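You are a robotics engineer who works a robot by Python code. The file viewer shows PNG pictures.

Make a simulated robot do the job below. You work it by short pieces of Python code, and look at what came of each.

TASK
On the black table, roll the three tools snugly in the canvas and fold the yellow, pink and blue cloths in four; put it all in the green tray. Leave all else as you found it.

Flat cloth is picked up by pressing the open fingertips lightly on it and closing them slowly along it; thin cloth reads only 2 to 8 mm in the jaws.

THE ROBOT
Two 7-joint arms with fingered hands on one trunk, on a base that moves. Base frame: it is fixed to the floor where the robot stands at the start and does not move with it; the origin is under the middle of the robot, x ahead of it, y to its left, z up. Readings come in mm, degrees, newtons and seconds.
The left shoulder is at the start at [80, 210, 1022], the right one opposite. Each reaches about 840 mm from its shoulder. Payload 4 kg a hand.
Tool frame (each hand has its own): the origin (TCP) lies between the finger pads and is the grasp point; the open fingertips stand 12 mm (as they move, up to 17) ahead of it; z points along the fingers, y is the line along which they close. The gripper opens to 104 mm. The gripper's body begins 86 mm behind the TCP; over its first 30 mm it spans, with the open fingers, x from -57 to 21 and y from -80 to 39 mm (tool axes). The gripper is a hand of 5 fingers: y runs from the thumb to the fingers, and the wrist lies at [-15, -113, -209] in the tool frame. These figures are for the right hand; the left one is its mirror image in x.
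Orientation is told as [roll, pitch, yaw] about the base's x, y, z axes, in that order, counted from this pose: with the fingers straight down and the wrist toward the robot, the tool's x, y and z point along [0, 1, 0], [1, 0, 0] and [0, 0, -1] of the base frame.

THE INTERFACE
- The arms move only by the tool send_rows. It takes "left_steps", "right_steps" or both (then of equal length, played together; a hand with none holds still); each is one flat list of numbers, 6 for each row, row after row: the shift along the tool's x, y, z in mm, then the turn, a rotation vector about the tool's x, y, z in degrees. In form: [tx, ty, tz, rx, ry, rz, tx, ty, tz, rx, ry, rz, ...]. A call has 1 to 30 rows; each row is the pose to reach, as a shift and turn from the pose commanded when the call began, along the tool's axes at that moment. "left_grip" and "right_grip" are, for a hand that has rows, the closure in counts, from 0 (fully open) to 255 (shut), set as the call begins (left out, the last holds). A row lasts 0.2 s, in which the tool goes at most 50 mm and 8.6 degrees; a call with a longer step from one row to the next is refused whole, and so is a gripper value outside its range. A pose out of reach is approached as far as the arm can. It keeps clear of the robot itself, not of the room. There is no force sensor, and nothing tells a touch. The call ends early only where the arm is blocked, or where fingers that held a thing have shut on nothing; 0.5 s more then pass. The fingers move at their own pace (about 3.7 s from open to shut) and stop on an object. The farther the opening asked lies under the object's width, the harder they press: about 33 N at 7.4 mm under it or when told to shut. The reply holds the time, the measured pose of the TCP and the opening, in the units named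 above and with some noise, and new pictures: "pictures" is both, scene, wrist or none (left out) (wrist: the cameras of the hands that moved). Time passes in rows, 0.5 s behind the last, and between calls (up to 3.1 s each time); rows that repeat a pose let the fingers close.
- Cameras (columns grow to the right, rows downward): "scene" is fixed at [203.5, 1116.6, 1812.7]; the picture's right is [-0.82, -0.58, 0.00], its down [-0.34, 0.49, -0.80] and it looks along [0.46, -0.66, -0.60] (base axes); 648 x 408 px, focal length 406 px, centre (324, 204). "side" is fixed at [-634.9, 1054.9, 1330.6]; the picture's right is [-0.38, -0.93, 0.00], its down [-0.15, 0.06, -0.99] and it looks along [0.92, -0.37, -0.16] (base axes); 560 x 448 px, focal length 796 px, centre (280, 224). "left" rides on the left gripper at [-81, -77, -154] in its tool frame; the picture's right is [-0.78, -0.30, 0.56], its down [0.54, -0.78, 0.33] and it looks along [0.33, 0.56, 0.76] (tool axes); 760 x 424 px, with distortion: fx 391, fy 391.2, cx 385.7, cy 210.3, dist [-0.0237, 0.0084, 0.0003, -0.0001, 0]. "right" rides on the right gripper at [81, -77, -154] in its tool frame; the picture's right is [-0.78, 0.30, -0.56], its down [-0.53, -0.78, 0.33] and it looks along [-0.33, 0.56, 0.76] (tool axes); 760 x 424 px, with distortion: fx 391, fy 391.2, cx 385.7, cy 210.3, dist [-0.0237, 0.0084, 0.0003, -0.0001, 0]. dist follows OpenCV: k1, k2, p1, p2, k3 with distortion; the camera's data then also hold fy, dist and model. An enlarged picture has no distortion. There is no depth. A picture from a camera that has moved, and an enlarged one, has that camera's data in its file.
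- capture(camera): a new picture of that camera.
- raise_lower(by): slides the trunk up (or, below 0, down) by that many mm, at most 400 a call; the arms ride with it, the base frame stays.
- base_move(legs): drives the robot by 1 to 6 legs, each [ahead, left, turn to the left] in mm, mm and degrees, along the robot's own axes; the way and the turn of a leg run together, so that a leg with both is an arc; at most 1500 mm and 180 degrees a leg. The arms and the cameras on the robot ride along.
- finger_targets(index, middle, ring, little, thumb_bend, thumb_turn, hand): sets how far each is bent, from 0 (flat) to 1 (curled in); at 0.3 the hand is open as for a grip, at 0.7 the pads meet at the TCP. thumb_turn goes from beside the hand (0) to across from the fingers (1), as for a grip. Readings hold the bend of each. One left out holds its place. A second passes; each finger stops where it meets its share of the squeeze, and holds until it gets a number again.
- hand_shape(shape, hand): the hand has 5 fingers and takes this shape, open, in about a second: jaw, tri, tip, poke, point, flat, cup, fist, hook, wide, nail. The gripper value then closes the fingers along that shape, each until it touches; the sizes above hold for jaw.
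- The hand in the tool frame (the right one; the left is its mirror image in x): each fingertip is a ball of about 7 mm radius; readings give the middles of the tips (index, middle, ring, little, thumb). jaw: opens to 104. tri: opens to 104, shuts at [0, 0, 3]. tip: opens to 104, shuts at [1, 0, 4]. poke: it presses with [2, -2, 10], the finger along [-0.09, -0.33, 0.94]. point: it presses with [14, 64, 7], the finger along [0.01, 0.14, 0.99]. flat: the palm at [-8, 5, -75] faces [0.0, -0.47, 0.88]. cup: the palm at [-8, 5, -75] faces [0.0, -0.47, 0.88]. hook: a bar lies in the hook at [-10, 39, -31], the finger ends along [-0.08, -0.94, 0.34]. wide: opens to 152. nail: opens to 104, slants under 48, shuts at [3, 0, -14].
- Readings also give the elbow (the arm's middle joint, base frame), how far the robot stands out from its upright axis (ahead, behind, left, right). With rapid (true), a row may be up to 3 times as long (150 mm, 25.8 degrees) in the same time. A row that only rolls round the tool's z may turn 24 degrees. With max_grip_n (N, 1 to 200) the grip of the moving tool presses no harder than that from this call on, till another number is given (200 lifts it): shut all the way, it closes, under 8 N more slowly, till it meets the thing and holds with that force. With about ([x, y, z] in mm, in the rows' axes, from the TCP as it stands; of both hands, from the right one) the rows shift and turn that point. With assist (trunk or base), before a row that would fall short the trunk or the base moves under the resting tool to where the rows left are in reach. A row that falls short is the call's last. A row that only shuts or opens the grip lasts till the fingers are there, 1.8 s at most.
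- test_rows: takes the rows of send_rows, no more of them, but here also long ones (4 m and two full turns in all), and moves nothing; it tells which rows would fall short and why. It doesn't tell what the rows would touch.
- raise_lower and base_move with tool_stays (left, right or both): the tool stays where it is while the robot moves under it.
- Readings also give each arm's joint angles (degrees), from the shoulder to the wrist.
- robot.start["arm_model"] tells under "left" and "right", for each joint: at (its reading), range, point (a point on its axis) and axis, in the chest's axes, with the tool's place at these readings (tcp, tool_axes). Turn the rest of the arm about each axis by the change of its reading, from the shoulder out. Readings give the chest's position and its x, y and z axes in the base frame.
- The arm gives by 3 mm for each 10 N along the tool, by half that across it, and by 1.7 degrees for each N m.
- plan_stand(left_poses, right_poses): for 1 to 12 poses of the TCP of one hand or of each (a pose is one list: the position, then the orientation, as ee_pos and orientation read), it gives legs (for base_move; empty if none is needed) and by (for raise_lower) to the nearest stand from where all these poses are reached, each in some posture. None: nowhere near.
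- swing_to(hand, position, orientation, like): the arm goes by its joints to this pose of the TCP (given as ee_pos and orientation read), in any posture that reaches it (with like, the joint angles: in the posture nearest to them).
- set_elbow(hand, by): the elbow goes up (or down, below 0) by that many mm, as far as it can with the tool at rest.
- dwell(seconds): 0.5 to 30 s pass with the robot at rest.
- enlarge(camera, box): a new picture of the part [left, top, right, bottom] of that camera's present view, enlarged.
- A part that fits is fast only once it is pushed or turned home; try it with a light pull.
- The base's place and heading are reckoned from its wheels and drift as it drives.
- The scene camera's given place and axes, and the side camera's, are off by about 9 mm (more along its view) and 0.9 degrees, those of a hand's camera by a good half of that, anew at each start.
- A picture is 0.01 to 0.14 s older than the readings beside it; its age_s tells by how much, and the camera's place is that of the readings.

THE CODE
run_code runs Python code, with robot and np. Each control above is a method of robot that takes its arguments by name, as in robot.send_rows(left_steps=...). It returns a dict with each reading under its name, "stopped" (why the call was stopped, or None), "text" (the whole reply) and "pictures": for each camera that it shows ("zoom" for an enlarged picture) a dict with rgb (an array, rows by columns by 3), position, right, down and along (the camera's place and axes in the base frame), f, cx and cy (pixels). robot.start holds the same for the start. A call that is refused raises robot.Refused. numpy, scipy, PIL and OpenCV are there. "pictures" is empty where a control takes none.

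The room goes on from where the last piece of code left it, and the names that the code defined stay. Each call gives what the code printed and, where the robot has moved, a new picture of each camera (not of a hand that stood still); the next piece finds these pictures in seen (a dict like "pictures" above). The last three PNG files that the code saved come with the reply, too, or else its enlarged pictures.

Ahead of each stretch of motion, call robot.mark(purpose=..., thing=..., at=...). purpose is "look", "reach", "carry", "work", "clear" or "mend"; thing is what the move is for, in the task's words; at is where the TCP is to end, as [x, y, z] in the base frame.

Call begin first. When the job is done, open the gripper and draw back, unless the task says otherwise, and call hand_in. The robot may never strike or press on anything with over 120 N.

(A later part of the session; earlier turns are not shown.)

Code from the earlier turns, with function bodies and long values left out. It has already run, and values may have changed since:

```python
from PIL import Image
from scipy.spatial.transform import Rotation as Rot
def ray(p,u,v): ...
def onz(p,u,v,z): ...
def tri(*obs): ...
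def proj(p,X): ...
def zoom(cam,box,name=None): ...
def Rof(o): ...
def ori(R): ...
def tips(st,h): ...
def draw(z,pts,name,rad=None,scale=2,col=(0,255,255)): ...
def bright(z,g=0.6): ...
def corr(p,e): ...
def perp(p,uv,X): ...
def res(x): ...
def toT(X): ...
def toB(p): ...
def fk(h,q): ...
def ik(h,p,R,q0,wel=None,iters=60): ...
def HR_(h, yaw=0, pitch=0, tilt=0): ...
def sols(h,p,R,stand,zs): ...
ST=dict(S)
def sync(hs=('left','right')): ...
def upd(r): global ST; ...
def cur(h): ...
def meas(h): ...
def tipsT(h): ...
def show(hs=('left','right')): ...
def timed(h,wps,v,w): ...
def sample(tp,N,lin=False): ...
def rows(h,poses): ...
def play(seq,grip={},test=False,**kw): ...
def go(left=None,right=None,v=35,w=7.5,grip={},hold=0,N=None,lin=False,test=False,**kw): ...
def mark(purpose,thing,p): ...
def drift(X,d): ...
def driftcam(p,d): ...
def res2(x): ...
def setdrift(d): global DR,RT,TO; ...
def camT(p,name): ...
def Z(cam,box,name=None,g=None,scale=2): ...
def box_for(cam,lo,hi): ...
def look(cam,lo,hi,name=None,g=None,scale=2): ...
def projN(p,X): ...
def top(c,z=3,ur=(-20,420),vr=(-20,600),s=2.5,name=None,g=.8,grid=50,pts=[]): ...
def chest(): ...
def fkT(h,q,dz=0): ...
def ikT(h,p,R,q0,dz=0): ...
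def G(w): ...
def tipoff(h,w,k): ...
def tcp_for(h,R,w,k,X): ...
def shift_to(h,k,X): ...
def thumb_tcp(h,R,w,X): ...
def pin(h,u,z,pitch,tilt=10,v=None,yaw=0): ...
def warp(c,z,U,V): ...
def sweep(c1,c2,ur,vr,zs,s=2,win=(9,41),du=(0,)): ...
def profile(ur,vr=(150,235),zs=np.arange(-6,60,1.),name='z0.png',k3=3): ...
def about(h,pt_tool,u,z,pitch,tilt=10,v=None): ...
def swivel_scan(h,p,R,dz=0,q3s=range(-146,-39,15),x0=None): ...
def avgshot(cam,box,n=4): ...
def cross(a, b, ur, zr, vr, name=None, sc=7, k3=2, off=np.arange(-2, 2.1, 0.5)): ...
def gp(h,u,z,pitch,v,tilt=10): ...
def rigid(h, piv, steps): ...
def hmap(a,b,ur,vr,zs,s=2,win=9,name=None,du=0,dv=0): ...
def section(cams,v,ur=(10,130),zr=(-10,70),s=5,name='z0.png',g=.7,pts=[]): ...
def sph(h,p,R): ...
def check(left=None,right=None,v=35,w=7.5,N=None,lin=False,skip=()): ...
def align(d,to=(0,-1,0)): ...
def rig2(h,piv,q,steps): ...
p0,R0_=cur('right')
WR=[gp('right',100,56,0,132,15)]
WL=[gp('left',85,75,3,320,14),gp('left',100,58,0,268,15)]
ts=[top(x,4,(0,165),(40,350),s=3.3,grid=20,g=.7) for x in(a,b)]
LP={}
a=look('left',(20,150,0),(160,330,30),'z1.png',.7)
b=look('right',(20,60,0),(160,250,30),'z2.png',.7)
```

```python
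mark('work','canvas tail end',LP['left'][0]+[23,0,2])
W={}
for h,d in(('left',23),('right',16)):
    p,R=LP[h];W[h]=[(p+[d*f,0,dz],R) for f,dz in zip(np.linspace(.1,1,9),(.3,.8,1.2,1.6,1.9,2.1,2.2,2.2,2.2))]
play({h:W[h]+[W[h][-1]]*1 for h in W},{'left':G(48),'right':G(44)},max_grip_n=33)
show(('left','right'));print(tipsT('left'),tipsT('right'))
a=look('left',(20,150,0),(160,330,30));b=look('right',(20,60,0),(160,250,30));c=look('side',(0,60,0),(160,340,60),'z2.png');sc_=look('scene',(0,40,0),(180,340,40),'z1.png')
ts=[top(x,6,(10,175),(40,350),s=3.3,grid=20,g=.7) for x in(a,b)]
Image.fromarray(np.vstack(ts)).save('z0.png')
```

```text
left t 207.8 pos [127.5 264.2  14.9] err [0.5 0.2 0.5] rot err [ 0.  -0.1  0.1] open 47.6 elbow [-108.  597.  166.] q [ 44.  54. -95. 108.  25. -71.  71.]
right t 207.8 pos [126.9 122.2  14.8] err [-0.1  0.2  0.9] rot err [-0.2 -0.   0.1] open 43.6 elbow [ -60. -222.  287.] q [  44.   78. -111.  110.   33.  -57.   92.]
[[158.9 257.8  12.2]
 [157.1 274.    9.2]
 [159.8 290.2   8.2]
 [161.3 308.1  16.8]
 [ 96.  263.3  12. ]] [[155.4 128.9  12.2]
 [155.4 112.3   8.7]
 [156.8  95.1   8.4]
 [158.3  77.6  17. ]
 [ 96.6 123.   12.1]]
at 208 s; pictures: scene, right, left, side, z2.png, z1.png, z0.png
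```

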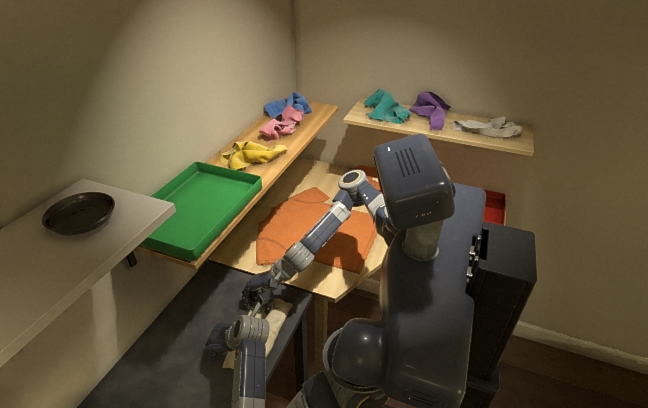

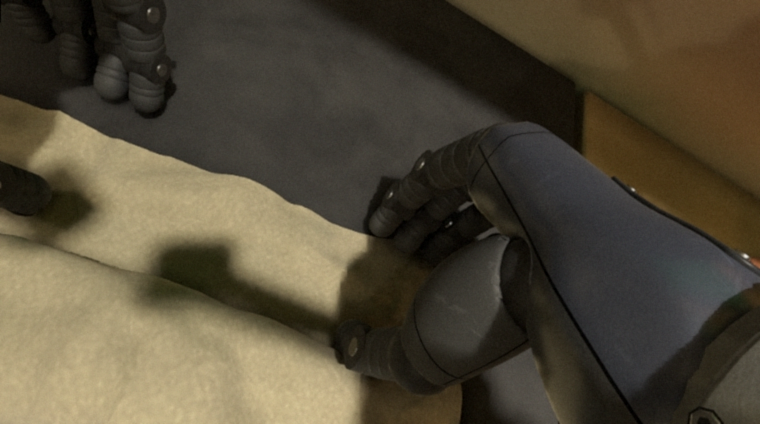

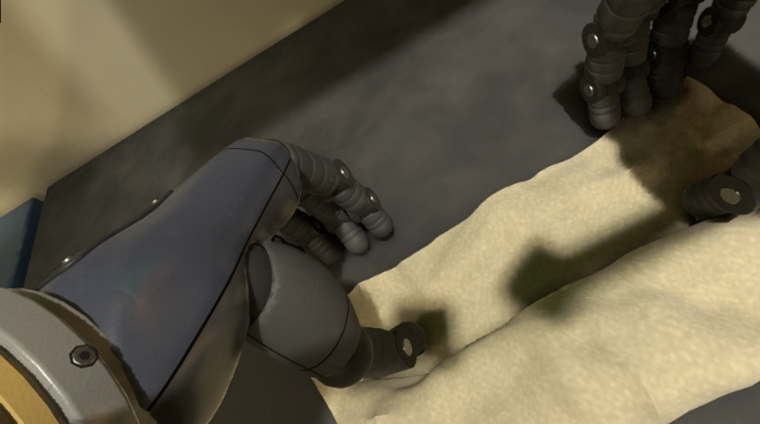

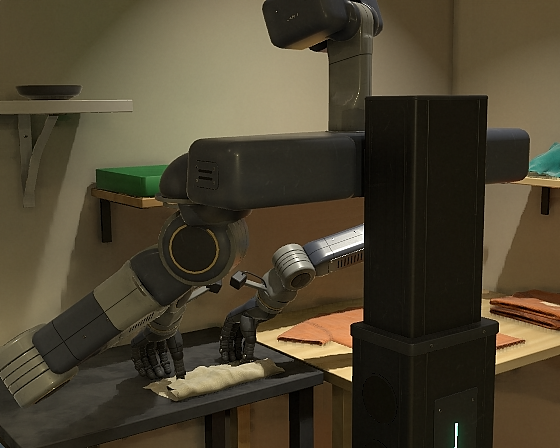

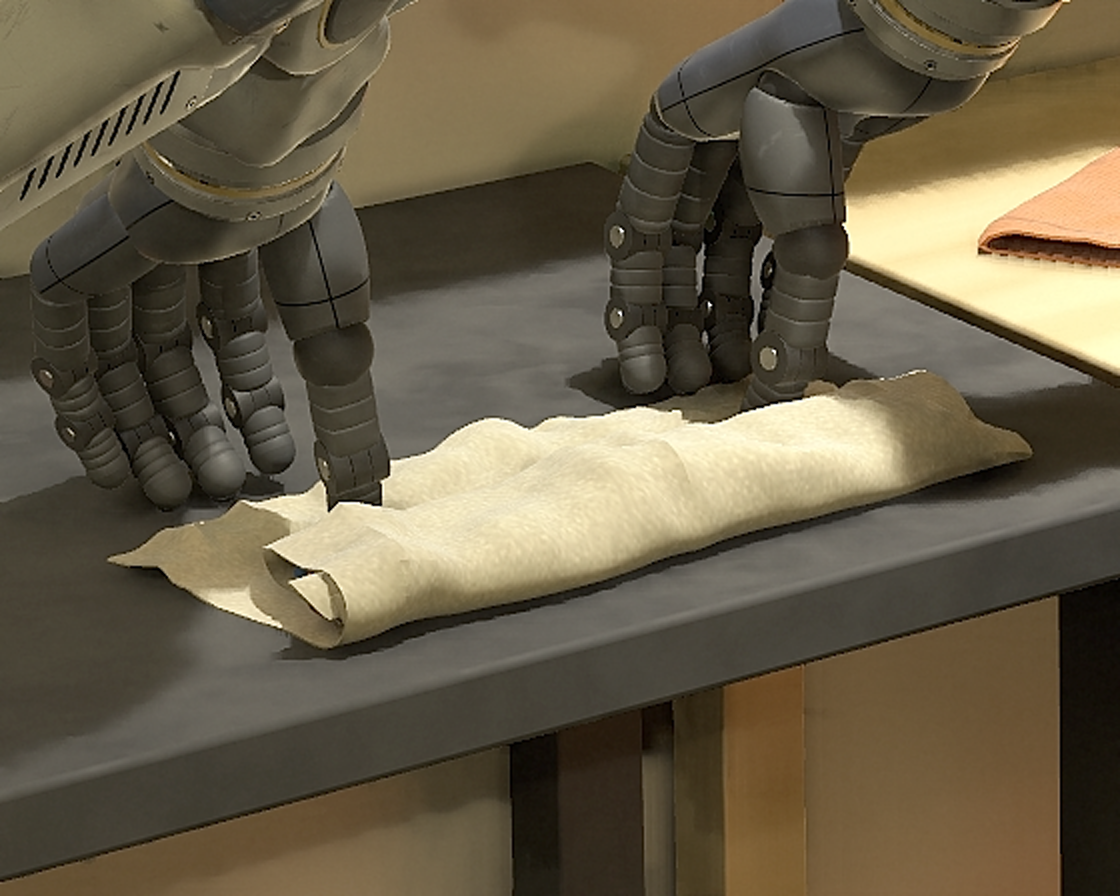

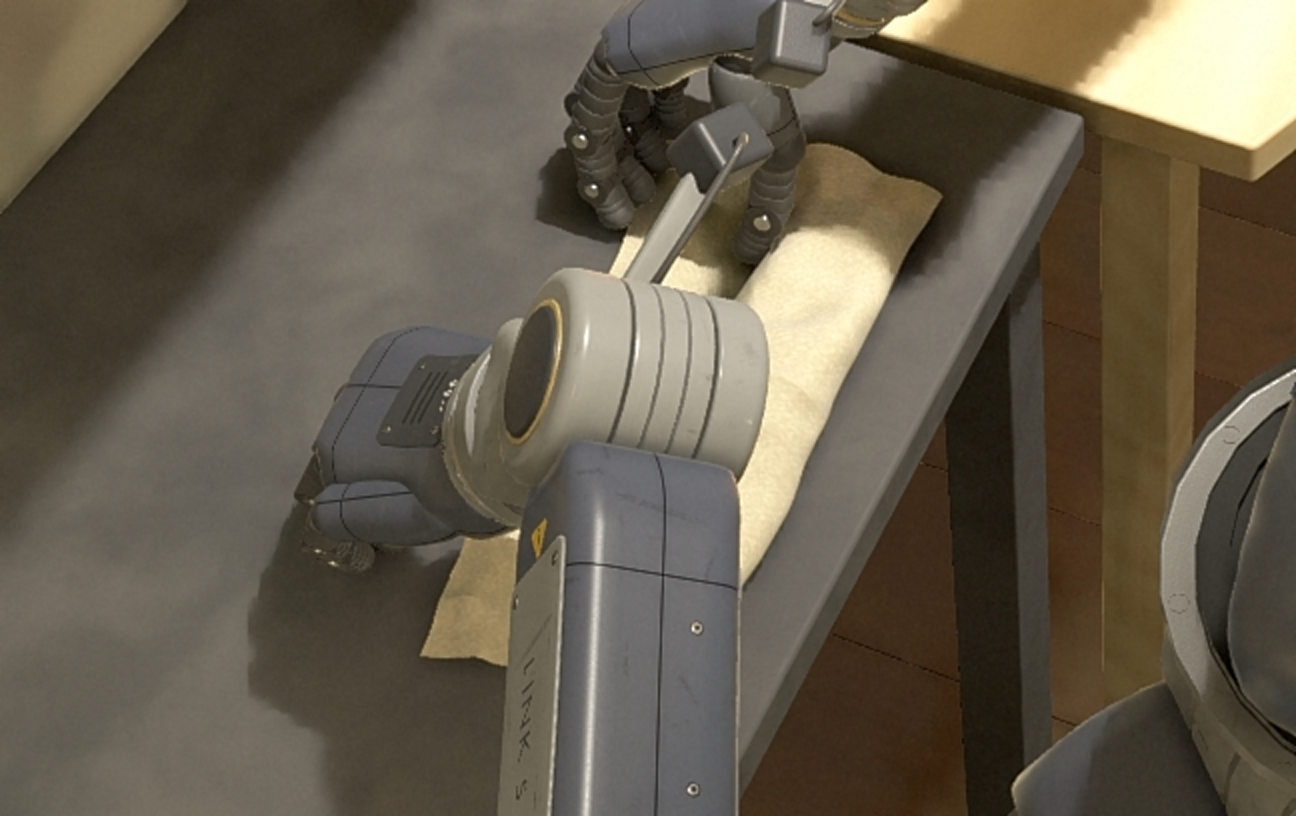

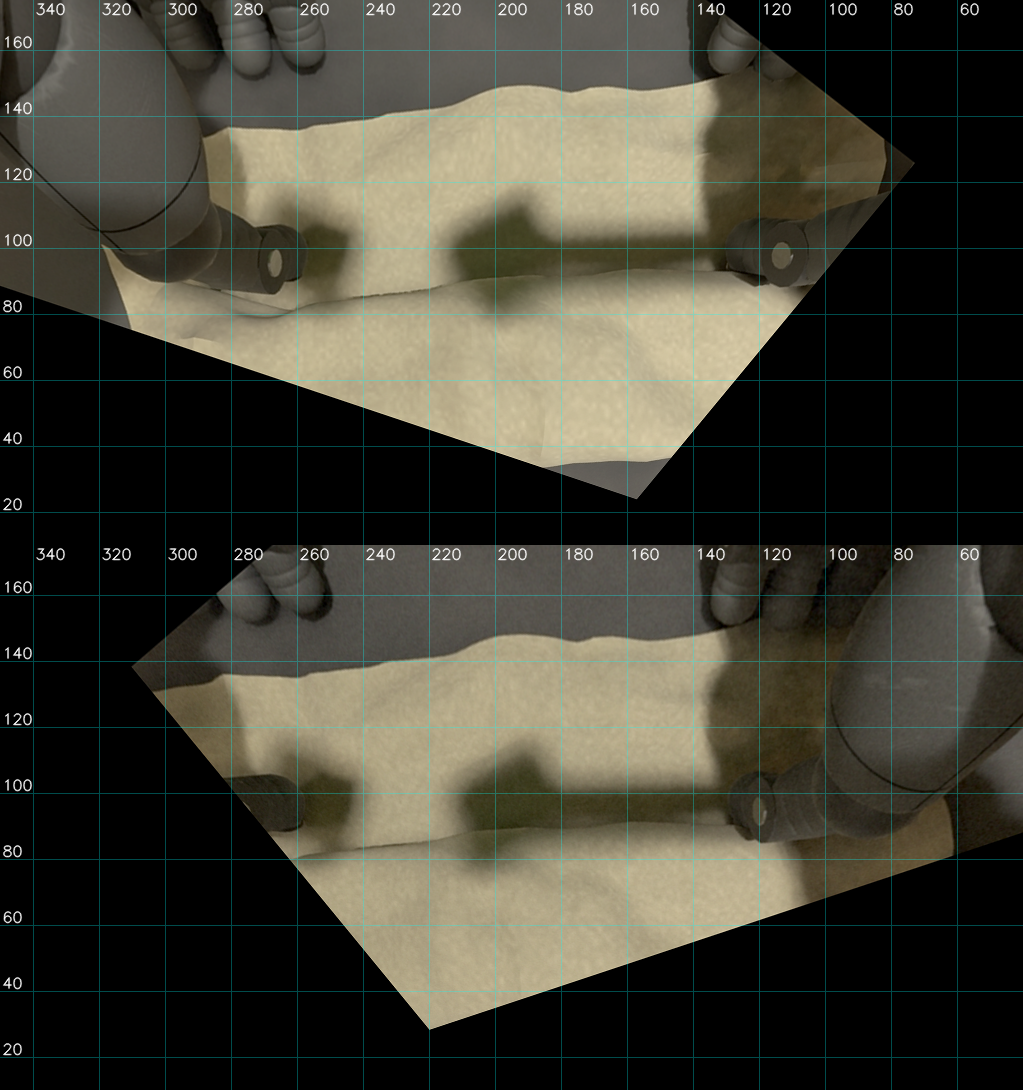

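```python
mark('reach','canvas roll with the tools',(-15,110,-20))
go(left=[gp('left',128,34,0,266,13)+(12,),gp('left',105,62,8,290,8)],right=[gp('right',128,34,0,120,13)+(12,),gp('right',105,62,8,100,8)])
upd(robot.hand_shape(shape='flat',hand='right'));upd(robot.hand_shape(shape='flat',hand='left'))
show(('left','right'));print(ST['right_fingertips'],ST['right_bend']);print(ST['left_fingertips'],ST['left_bend'])
a=look('left',(20,150,0),(160,330,30));b=look('right',(20,60,0),(160,250,30));c=look('side',(20,60,0),(230,360,200),'z2.png')
ts=[top(x,6,(10,175),(40,350),s=3.3,grid=20,g=.7) for x in(a,b)]
Image.fromarray(np.vstack(ts)).save('z0.png')
```

```text
left t 211.3 pos [104.8 290.3  62.1] err [-0.2  0.3  0.1] rot err [0.1 0.2 0.3] open 96.0 elbow [-116.  615.  179.] q [ 48.  57. -97. 121.  18. -80.  73.]
right t 211.3 pos [104.1 100.4  61.8] err [-0.9  0.4 -0.2] rot err [-0.   0.2  0.3] open 0.0 elbow [ -72. -237.  312.] q [  47.   83. -111.  123.   25.  -67.   97.]
[[12.2, 96.8, -25.1], [-11.3, 105.7, -19.6], [-32.9, 97.7, -23.1], [-55.0, 76.1, -36.2], [40.8, 55.6, -47.1]] [0.0, 0.0, 0.0, 0.0, 0.7, 0.0]
[[-11.9, 95.2, -22.0], [11.0, 104.3, -17.2], [32.2, 94.7, -21.5], [53.9, 69.9, -29.9], [-47.0, 53.7, -46.3]] [0.01, 0.02, 0.03, 0.1, 0.34, 0.19]
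at 211 s; pictures: scene, right, left, side, z2.png, z0.png
```

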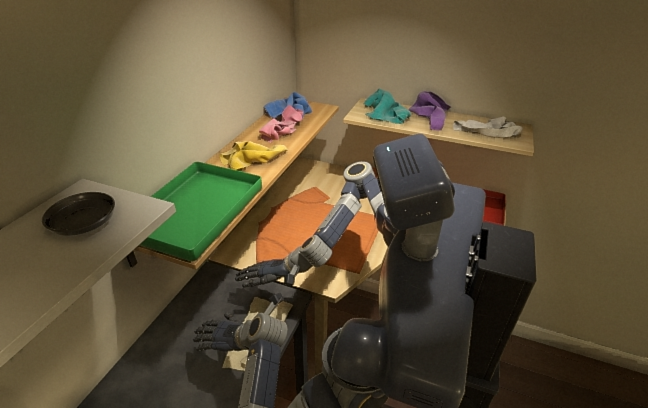

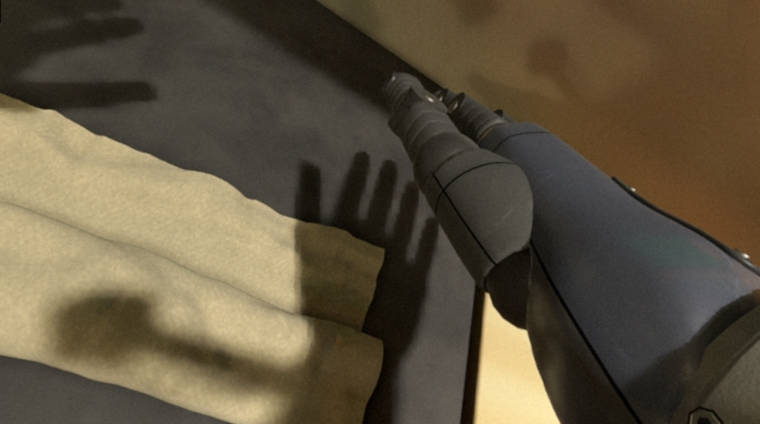

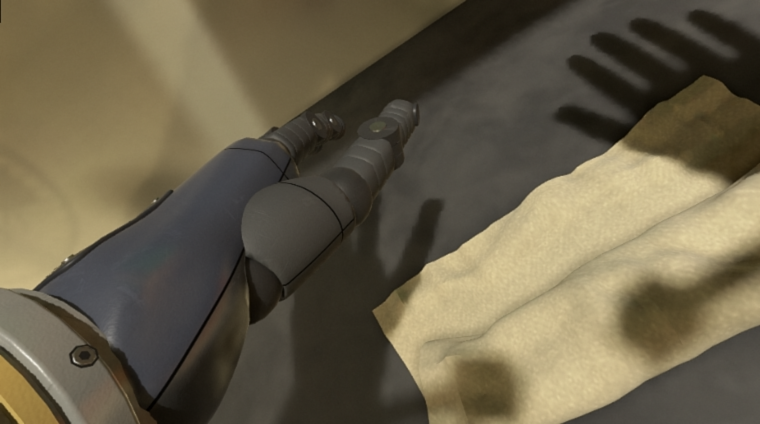

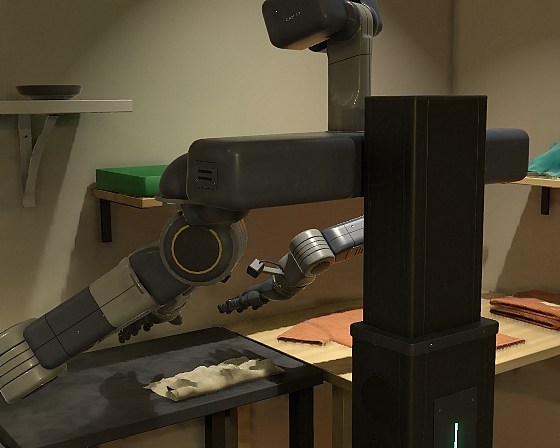

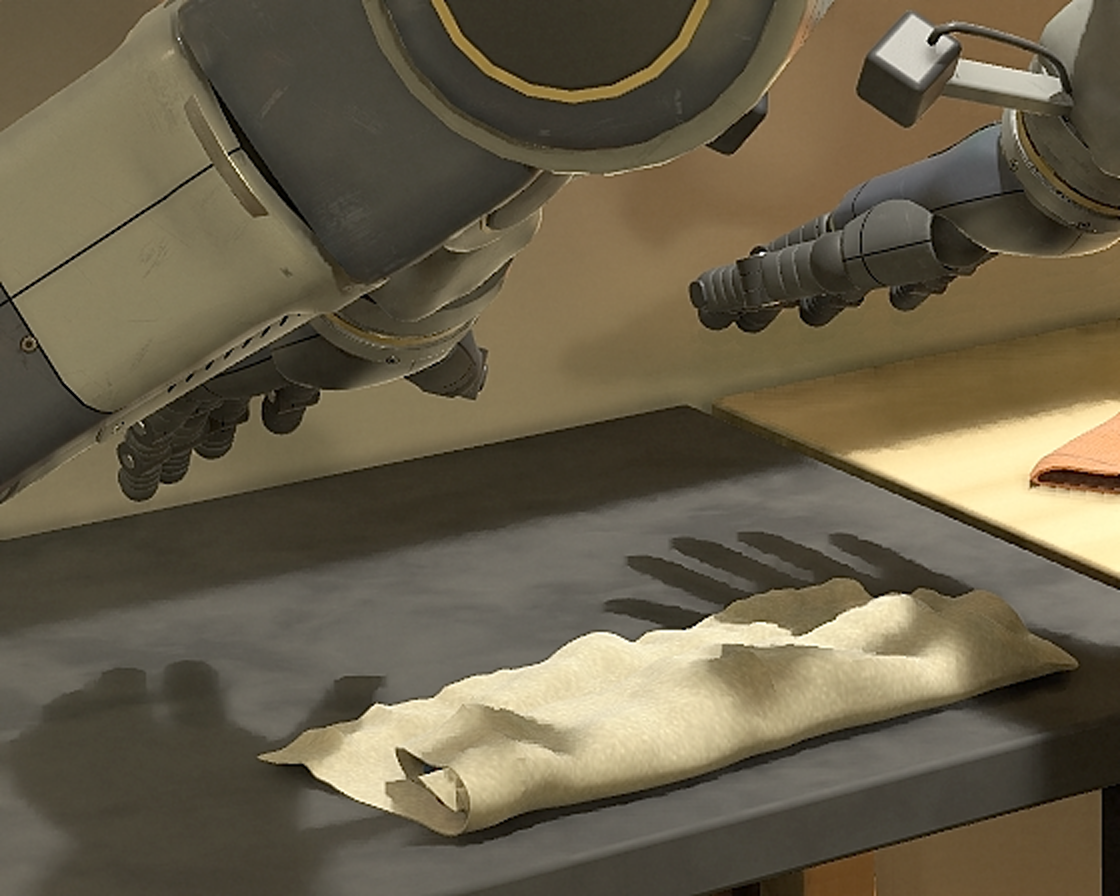

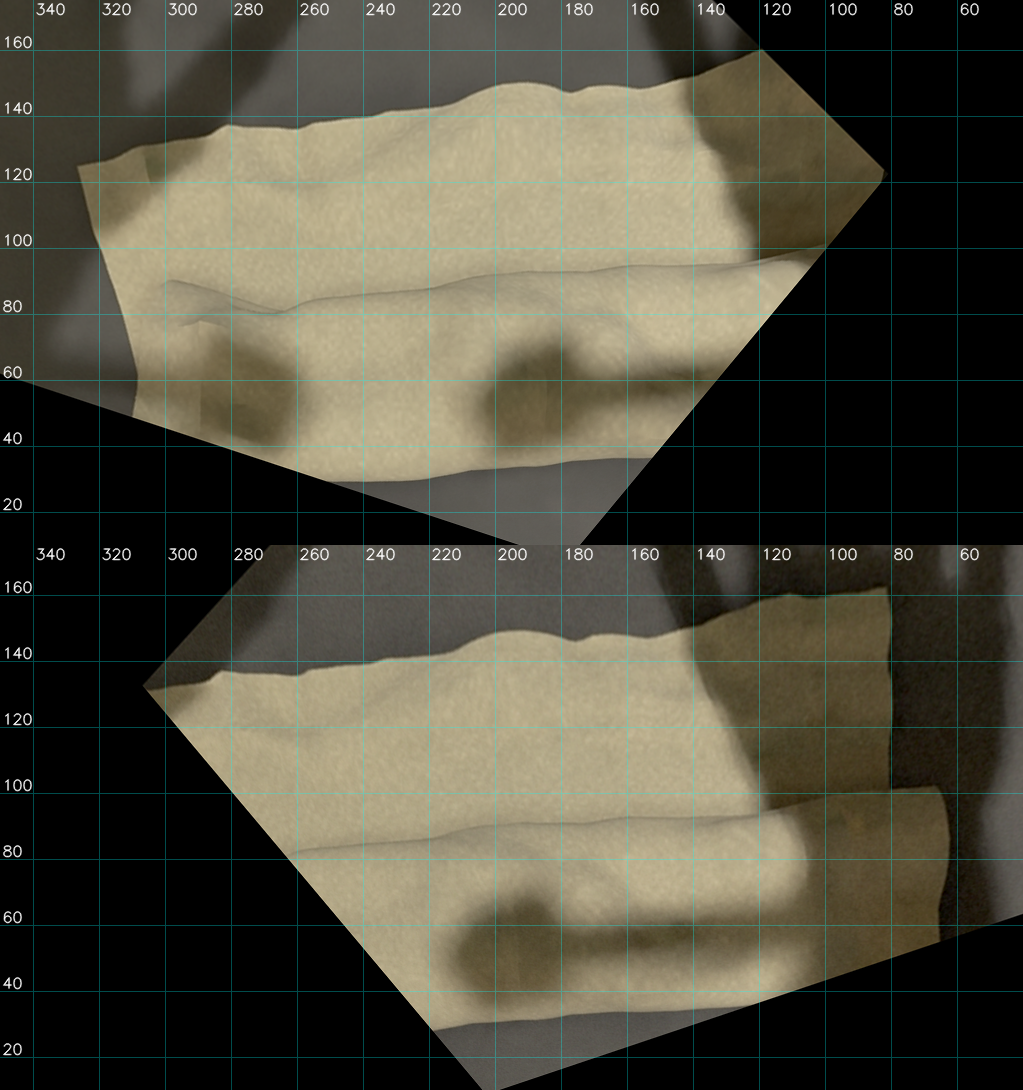

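```python
def flatpose(h,u,v,zt,pitch=26.5,yaw=14):
    s=1 if h=='right' else -1
    R=Rot.from_euler('z',3,degrees=True).as_matrix()@HR_(h,yaw,pitch,0)
    return (np.array([u,v,zt],float)-R@np.array([-11.3*s,105.7,-19.6]),R)
FU={'left':(74,257),'right':(83,139)}
pre={h:[flatpose(h,FU[h][0],FU[h][1],52,24),flatpose(h,*FU[h],32)+(10,)] for h in FU}
end={h:[flatpose(h,*FU[h],26),flatpose(h,FU[h][0]+140,FU[h][1]+7,26)] for h in FU}
for h in FU: print(pre[h][1][0],sph(h,*pre[h][1][:2])[0][[0,3]].round())
check(**{h:pre[h]+end[h] for h in FU},skip=('table',));go(**{h:pre[h]+end[h] for h in FU},test=True)
```

```text
[-12.4 262.3 -32.7] [[-163.  209.   71.]
 [-200.  314.  104.]]
[ -2.4 124.7 -32.7] [[-158.  162.   71.]
 [-184.   54.  104.]]
rows 11 {'hands': (-5, 2, (0, 0))}
every row is in reach
left fingertips at the last pose, as now bent (base frame): [[856.0, 690.0, 823.0], [865.0, 713.0, 822.0], [854.0, 734.0, 822.0], [827.0, 755.0, 819.0], [809.0, 653.0, 826.0]]
right fingertips at the last pose, as now bent (base frame): [[880.0, 616.0, 825.0], [901.0, 602.0, 825.0], [905.0, 578.0, 825.0], [894.0, 546.0, 826.0], [826.0, 617.0, 827.0]]
at 211 s; pictures: scene, side
```

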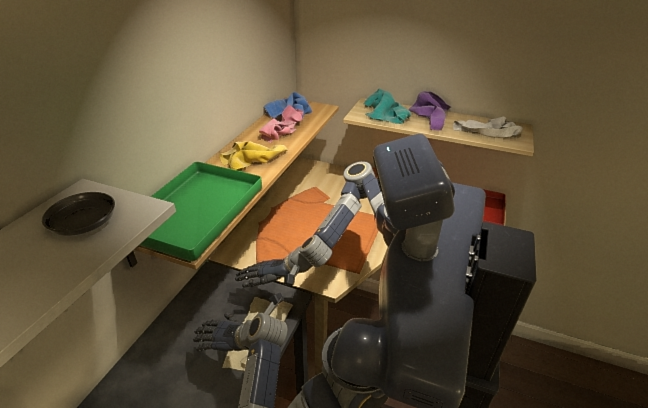

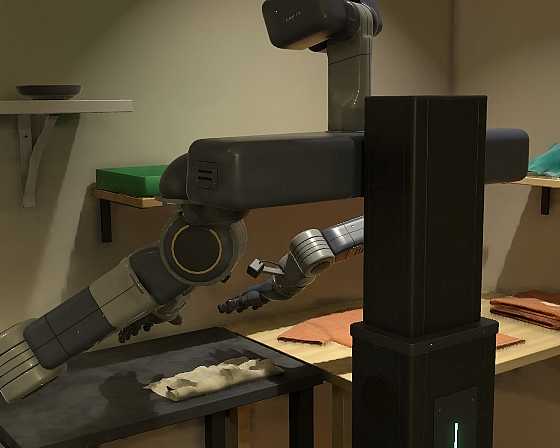

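```python
FU={'left':(74,261),'right':(83,135)}
pre={h:[flatpose(h,FU[h][0],FU[h][1],54,24),flatpose(h,*FU[h],30)+(9,)] for h in FU}
check(**pre,skip=('table',))
go(**pre,v=30)
show(('left','right'));print(tipsT('left'),tipsT('right'))
a=look('left',(20,200,0),(160,330,30),'z0.png',.7);b=look('right',(20,60,0),(160,200,30),'z1.png',.7);c=look('side',(-40,60,0),(160,340,70),'z2.png')
```

```text
rows 8 {'hands': (2, 2, (0, 0))}
left t 218.2 pos [-11.  267.  -34.7] err [1.4 0.7 0. ] rot err [ 0.  -0.  -0.1] open 0.0 elbow [-490.  388.  142.] q [  8. -45. -27. 120. -30. -16.  12.]
right t 218.2 pos [ -2.6 121.2 -35.2] err [-0.2  0.5 -0.5] rot err [-0.2  0.5  0.1] open 0.0 elbow [-477.  -11.  131.] q [  1. -42. -15. 122.   3. -18. -15.]
[[ 59.8 240.7  31. ]
 [ 76.  261.4  29.6]
 [ 69.2 283.6  30.5]
 [ 50.6 310.3  31.8]
 [ 10.  219.7  32.2]] [[ 66.4 155.4  29.8]
 [ 83.3 136.   28.8]
 [ 81.5 113.7  29.3]
 [ 63.8  84.2  30.8]
 [ 13.4 168.9  31.4]]
at 218 s; pictures: scene, right, left, side, z0.png, z1.png, z2.png
```

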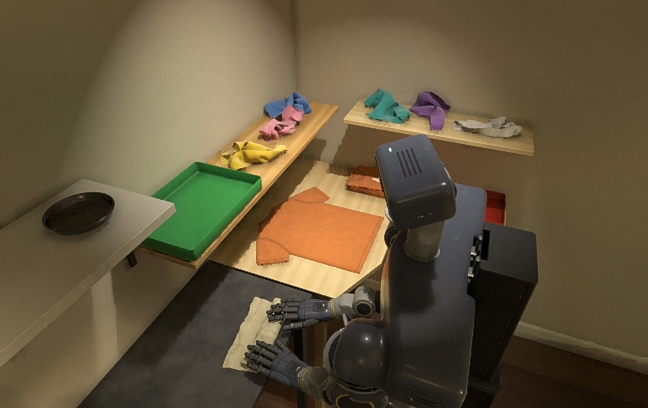

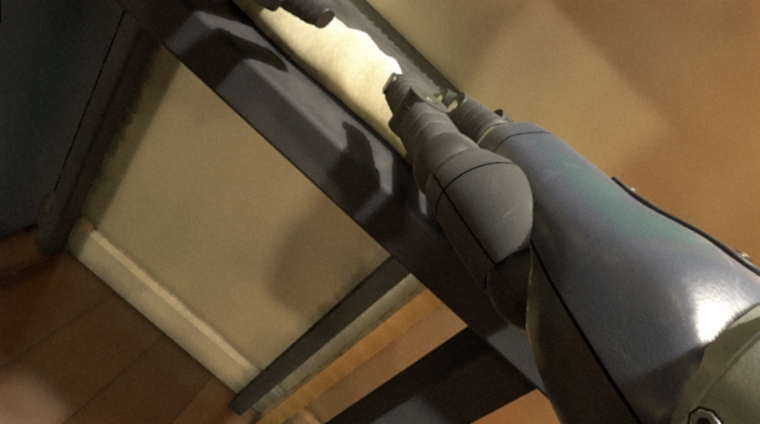

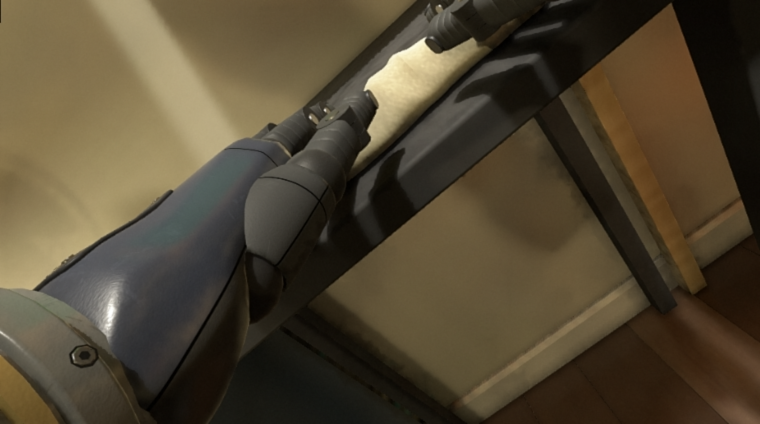

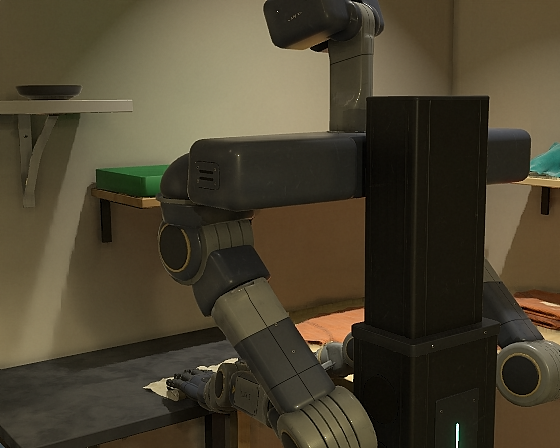

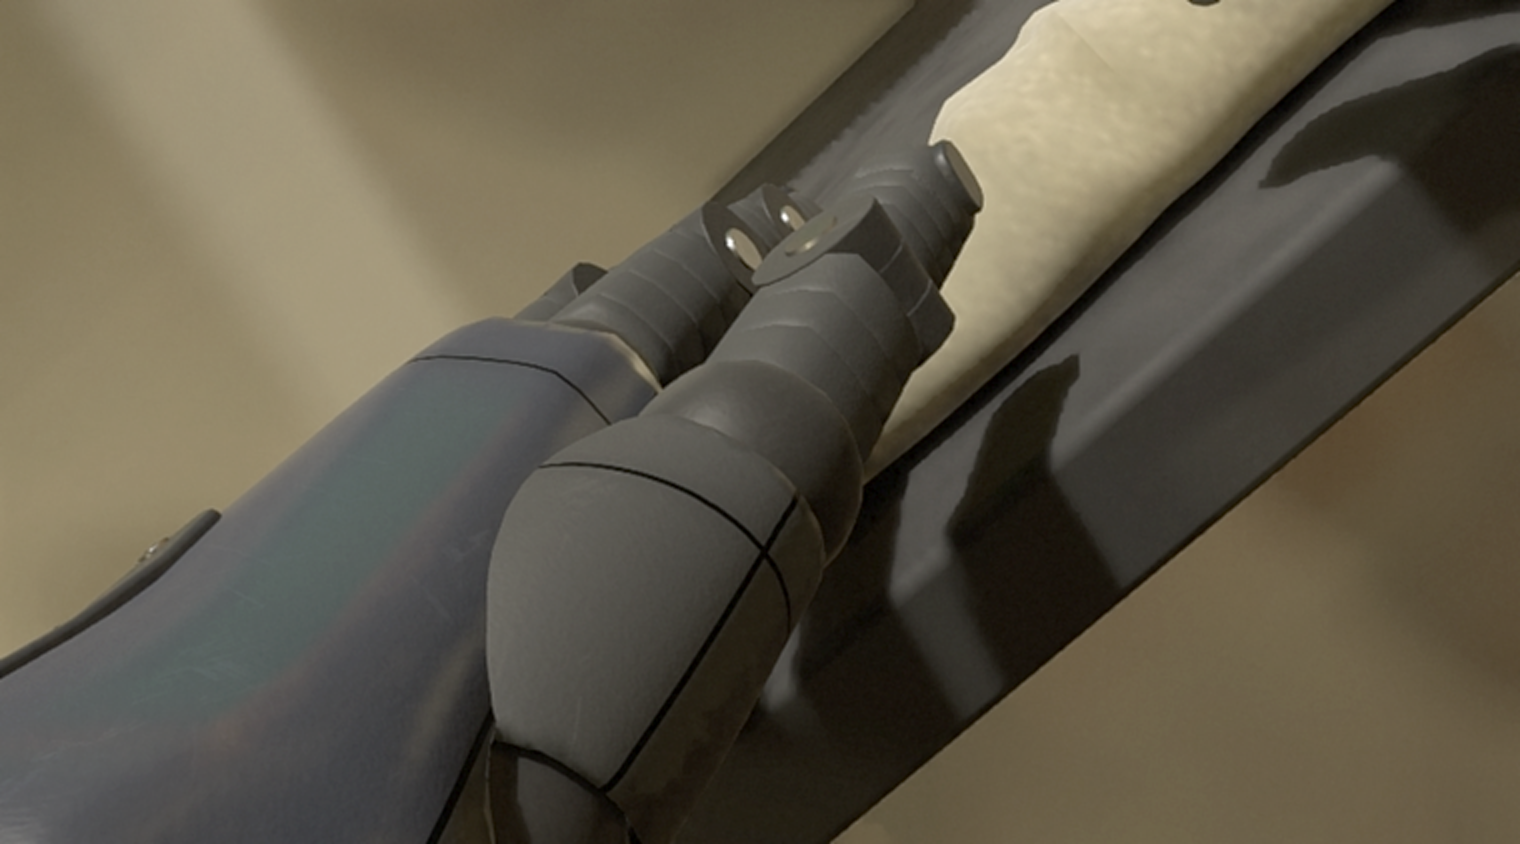

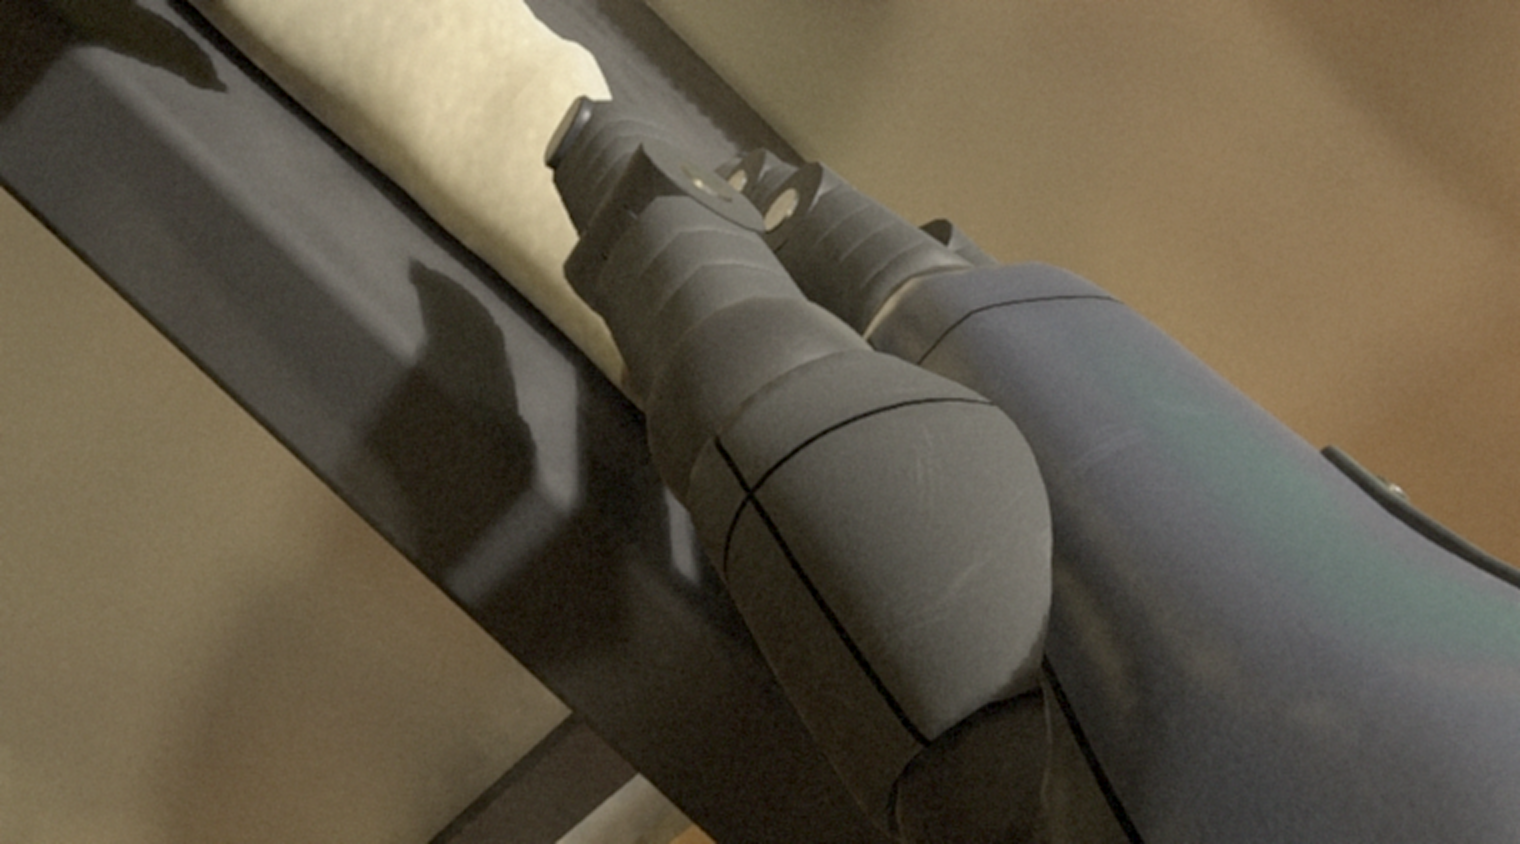

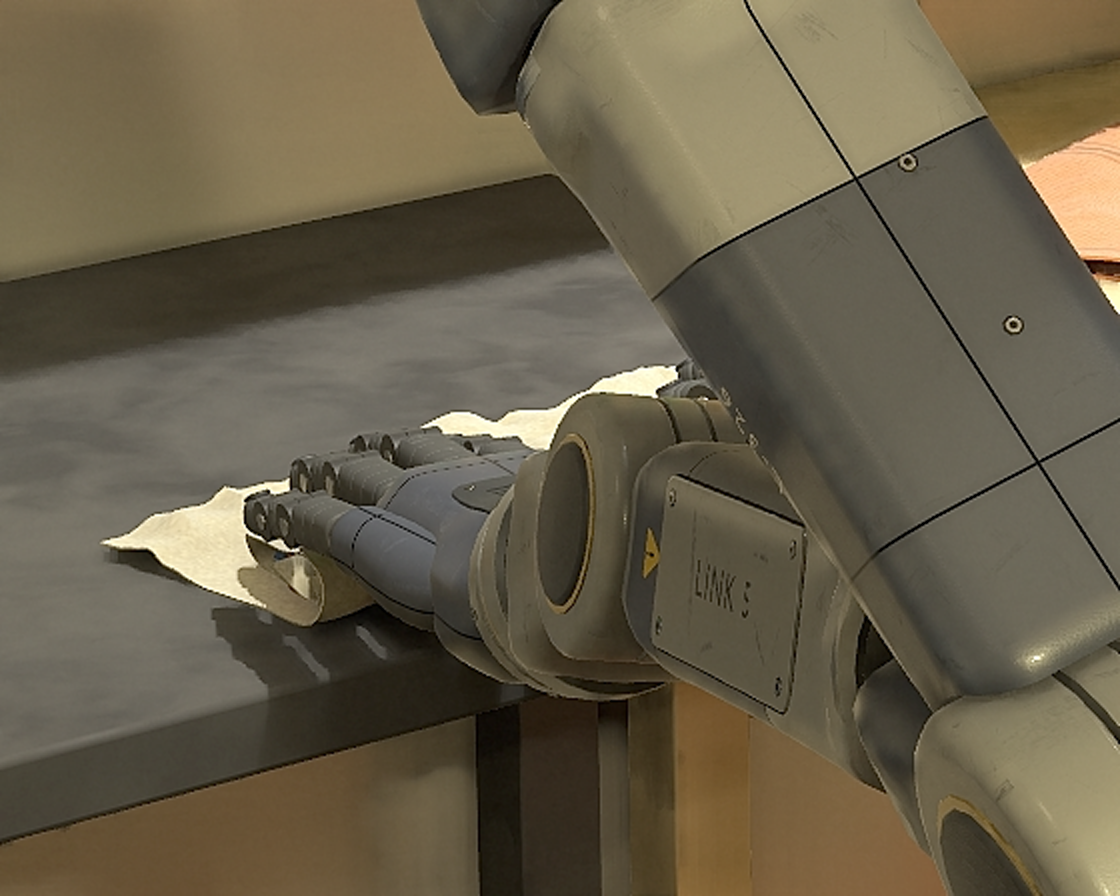

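```python
mark('work','canvas roll with the tools',(130,190,-38))
go(**{h:[flatpose(h,FU[h][0]+1,FU[h][1],25.5)+(3,),flatpose(h,FU[h][0]+46,FU[h][1]+2.5,25.5)+(11,)] for h in FU})
show(('left','right'));print(tipsT('left'),tipsT('right'))
c=look('side',(0,200,0),(160,340,50),'z2.png');sc_=look('scene',(0,40,0),(200,340,40),'z1.png')
top(sc_,4,(0,200),(40,350),s=3.3,grid=20,g=.7,name='z0.png');
```

```text
left t 220.0 pos [ 35.  268.9 -39.8] err [ 1.4  0.1 -0.6] rot err [ 0.   0.1 -0.1] open 0.0 elbow [-444.  398.  100.] q [  7. -33. -26. 116. -25. -23.  12.]
right t 220.0 pos [ 43.8 123.7 -39.8] err [ 0.2  0.5 -0.6] rot err [-0.2  0.5  0.1] open 0.0 elbow [-433.   -6.   94.] q [  3. -31. -16. 117.   4. -25. -13.]
[[105.9 242.6  25.7]
 [122.2 263.3  24.3]
 [115.4 285.5  25.2]
 [ 96.7 312.2  26.6]
 [ 56.2 221.6  27.1]] [[112.8 157.9  25.2]
 [129.7 138.5  24.2]
 [127.9 116.3  24.7]
 [110.2  86.8  26.2]
 [ 59.8 171.5  26.8]]
at 220 s; pictures: scene, right, left, side, z2.png, z1.png, z0.png
```

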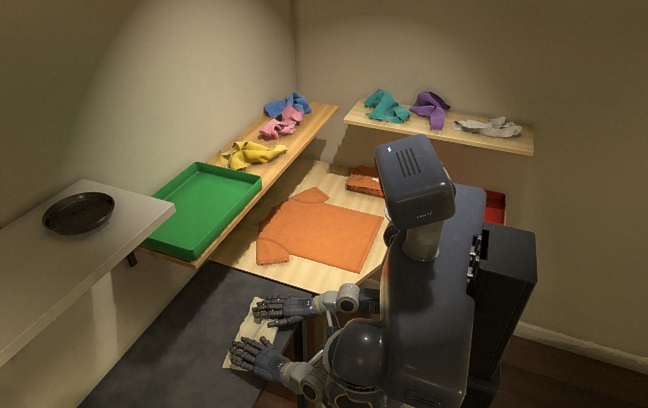

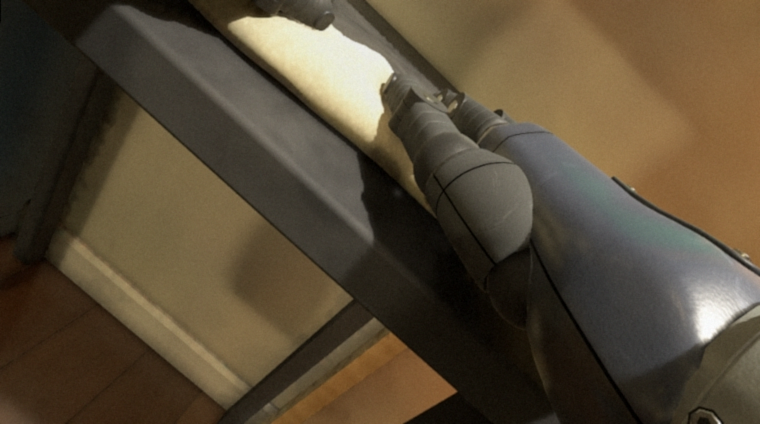

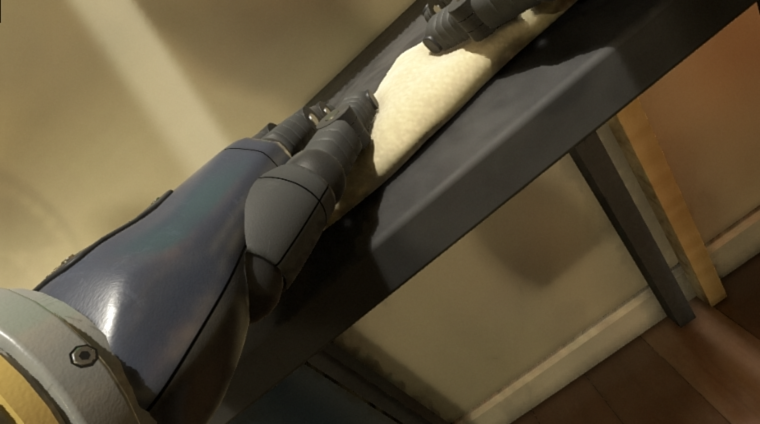

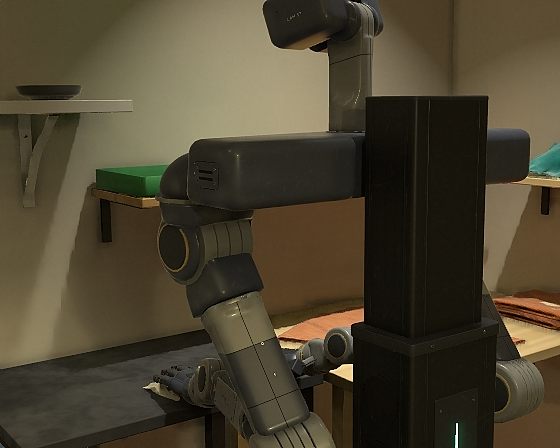

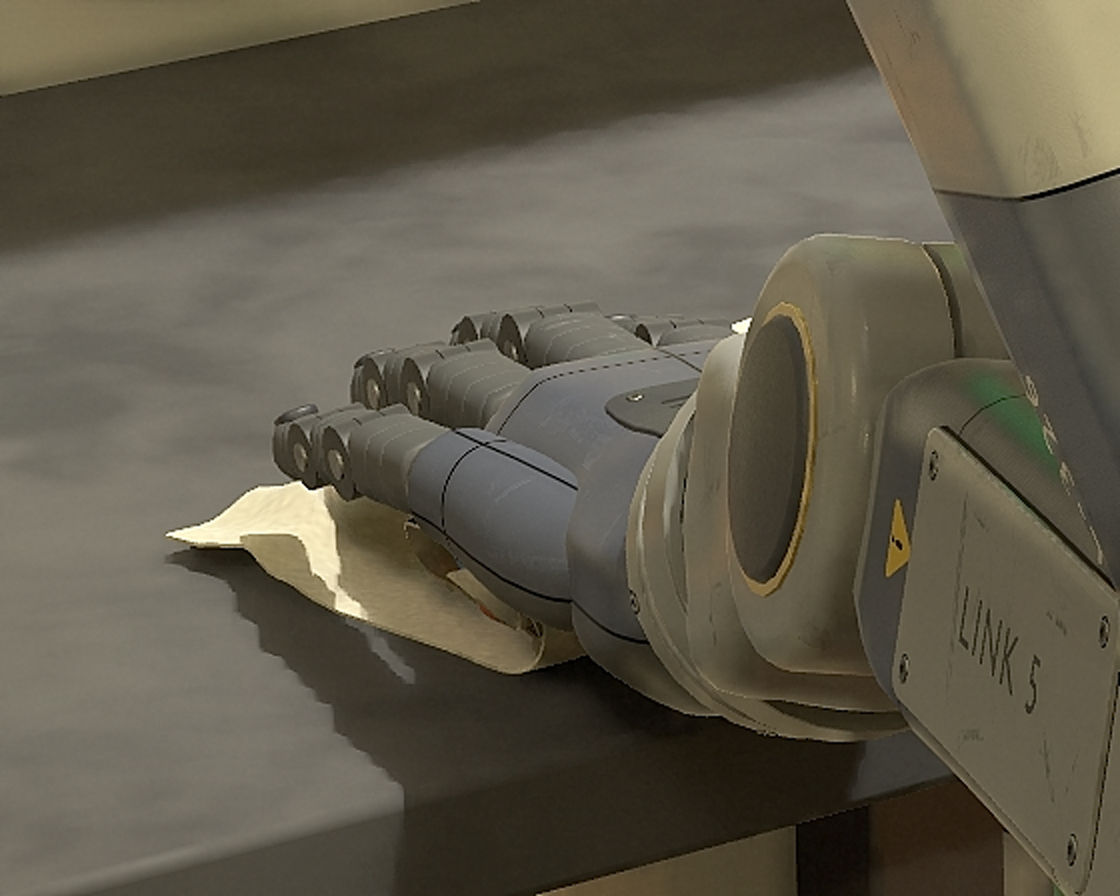

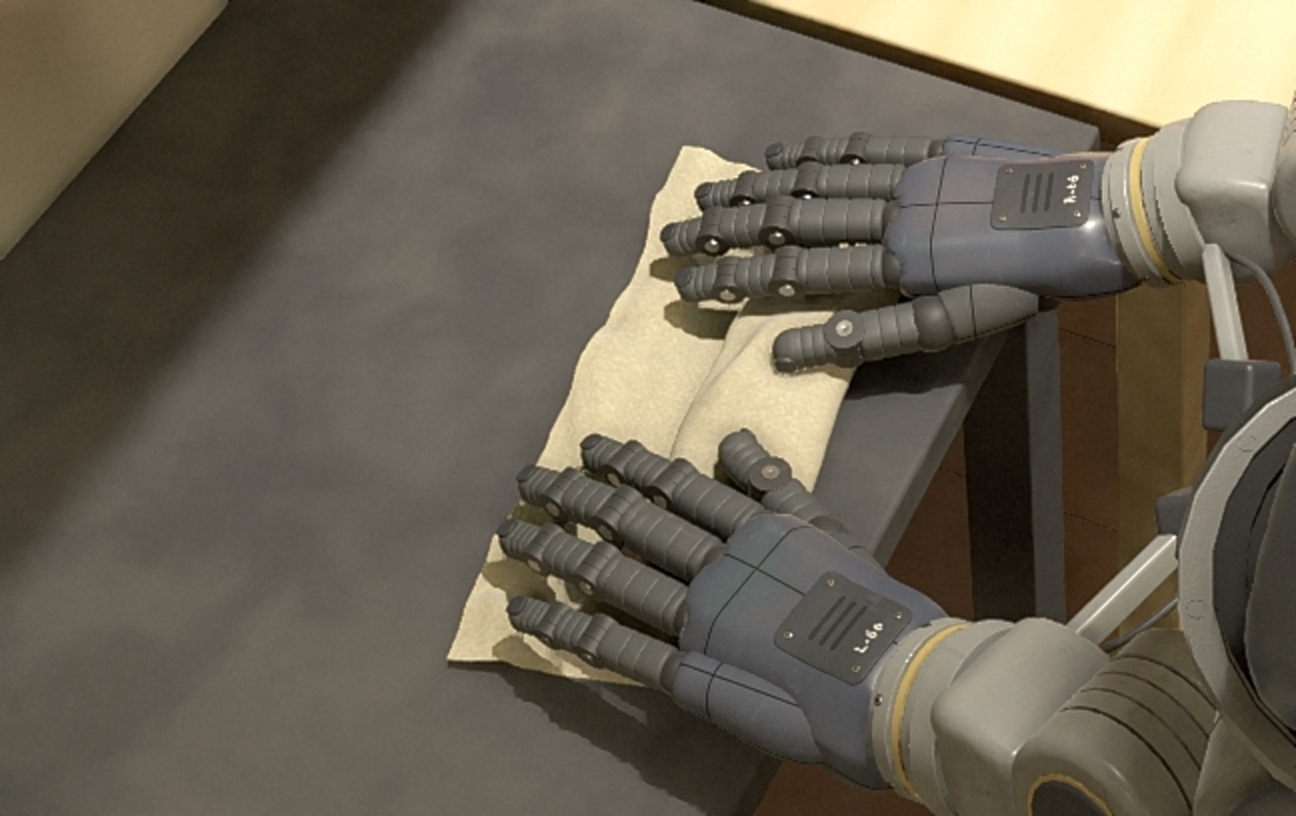

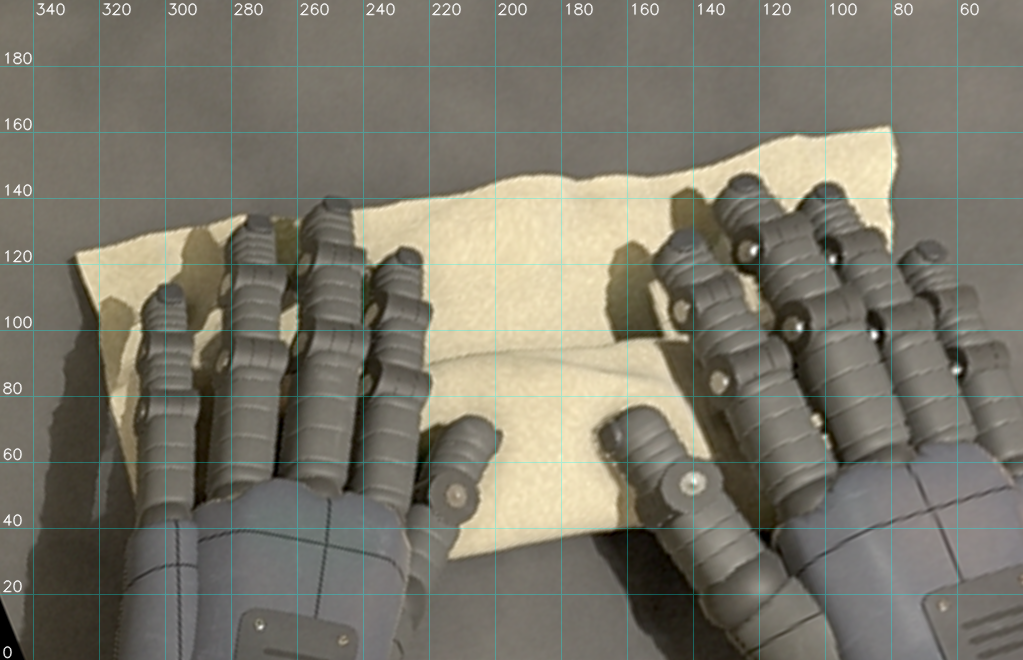

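```python
mark('mend','canvas roll with the tools',(-5,190,-42))
FU={'left':(78,261),'right':(88,135)}
go(**{h:[flatpose(h,FU[h][0]+36,FU[h][1]+2,38)+(10,),flatpose(h,FU[h][0]+4,FU[h][1],36)+(16,),flatpose(h,*FU[h],22)+(7,)] for h in FU})
show(('left','right'));print(tipsT('left'),tipsT('right'),ST['left_bend'],ST['right_bend'])
c=look('side',(0,200,0),(160,340,50),'z2.png');sc_=look('scene',(0,40,0),(200,340,40))
top(sc_,4,(0,200),(40,350),s=3.3,grid=20,g=.7,name='z0.png');
```

```text
left t 221.6 pos [ -7.2 266.6 -42.3] err [1.2 0.3 0.4] rot err [-0.  -0.1 -0.1] open 0.0 elbow [-486.  387.  138.] q [  9. -44. -26. 118. -30. -15.  13.]
right t 221.6 pos [  2.7 120.8 -42.6] err [0.1 0.1 0.1] rot err [-0.1  0.2  0.1] open 0.0 elbow [-472.  -14.  126.] q [ -0. -40. -14. 120.   4. -18. -14.]
[[ 64.9 240.6  22.9]
 [ 79.1 260.7  23. ]
 [ 74.2 283.4  23. ]
 [ 54.3 309.9  24.3]
 [ 13.7 219.3  24.7]] [[ 71.1 154.6  23. ]
 [ 88.2 135.5  21.8]
 [ 86.4 113.3  22.3]
 [ 68.7  83.8  23.7]
 [ 18.3 168.5  24.2]] [0.0, 0.0, 0.0, 0.0, 0.7, 0.0] [0.0, 0.0, 0.0, 0.0, 0.7, 0.0]
at 222 s; pictures: scene, right, left, side, z2.png, z0.png
```

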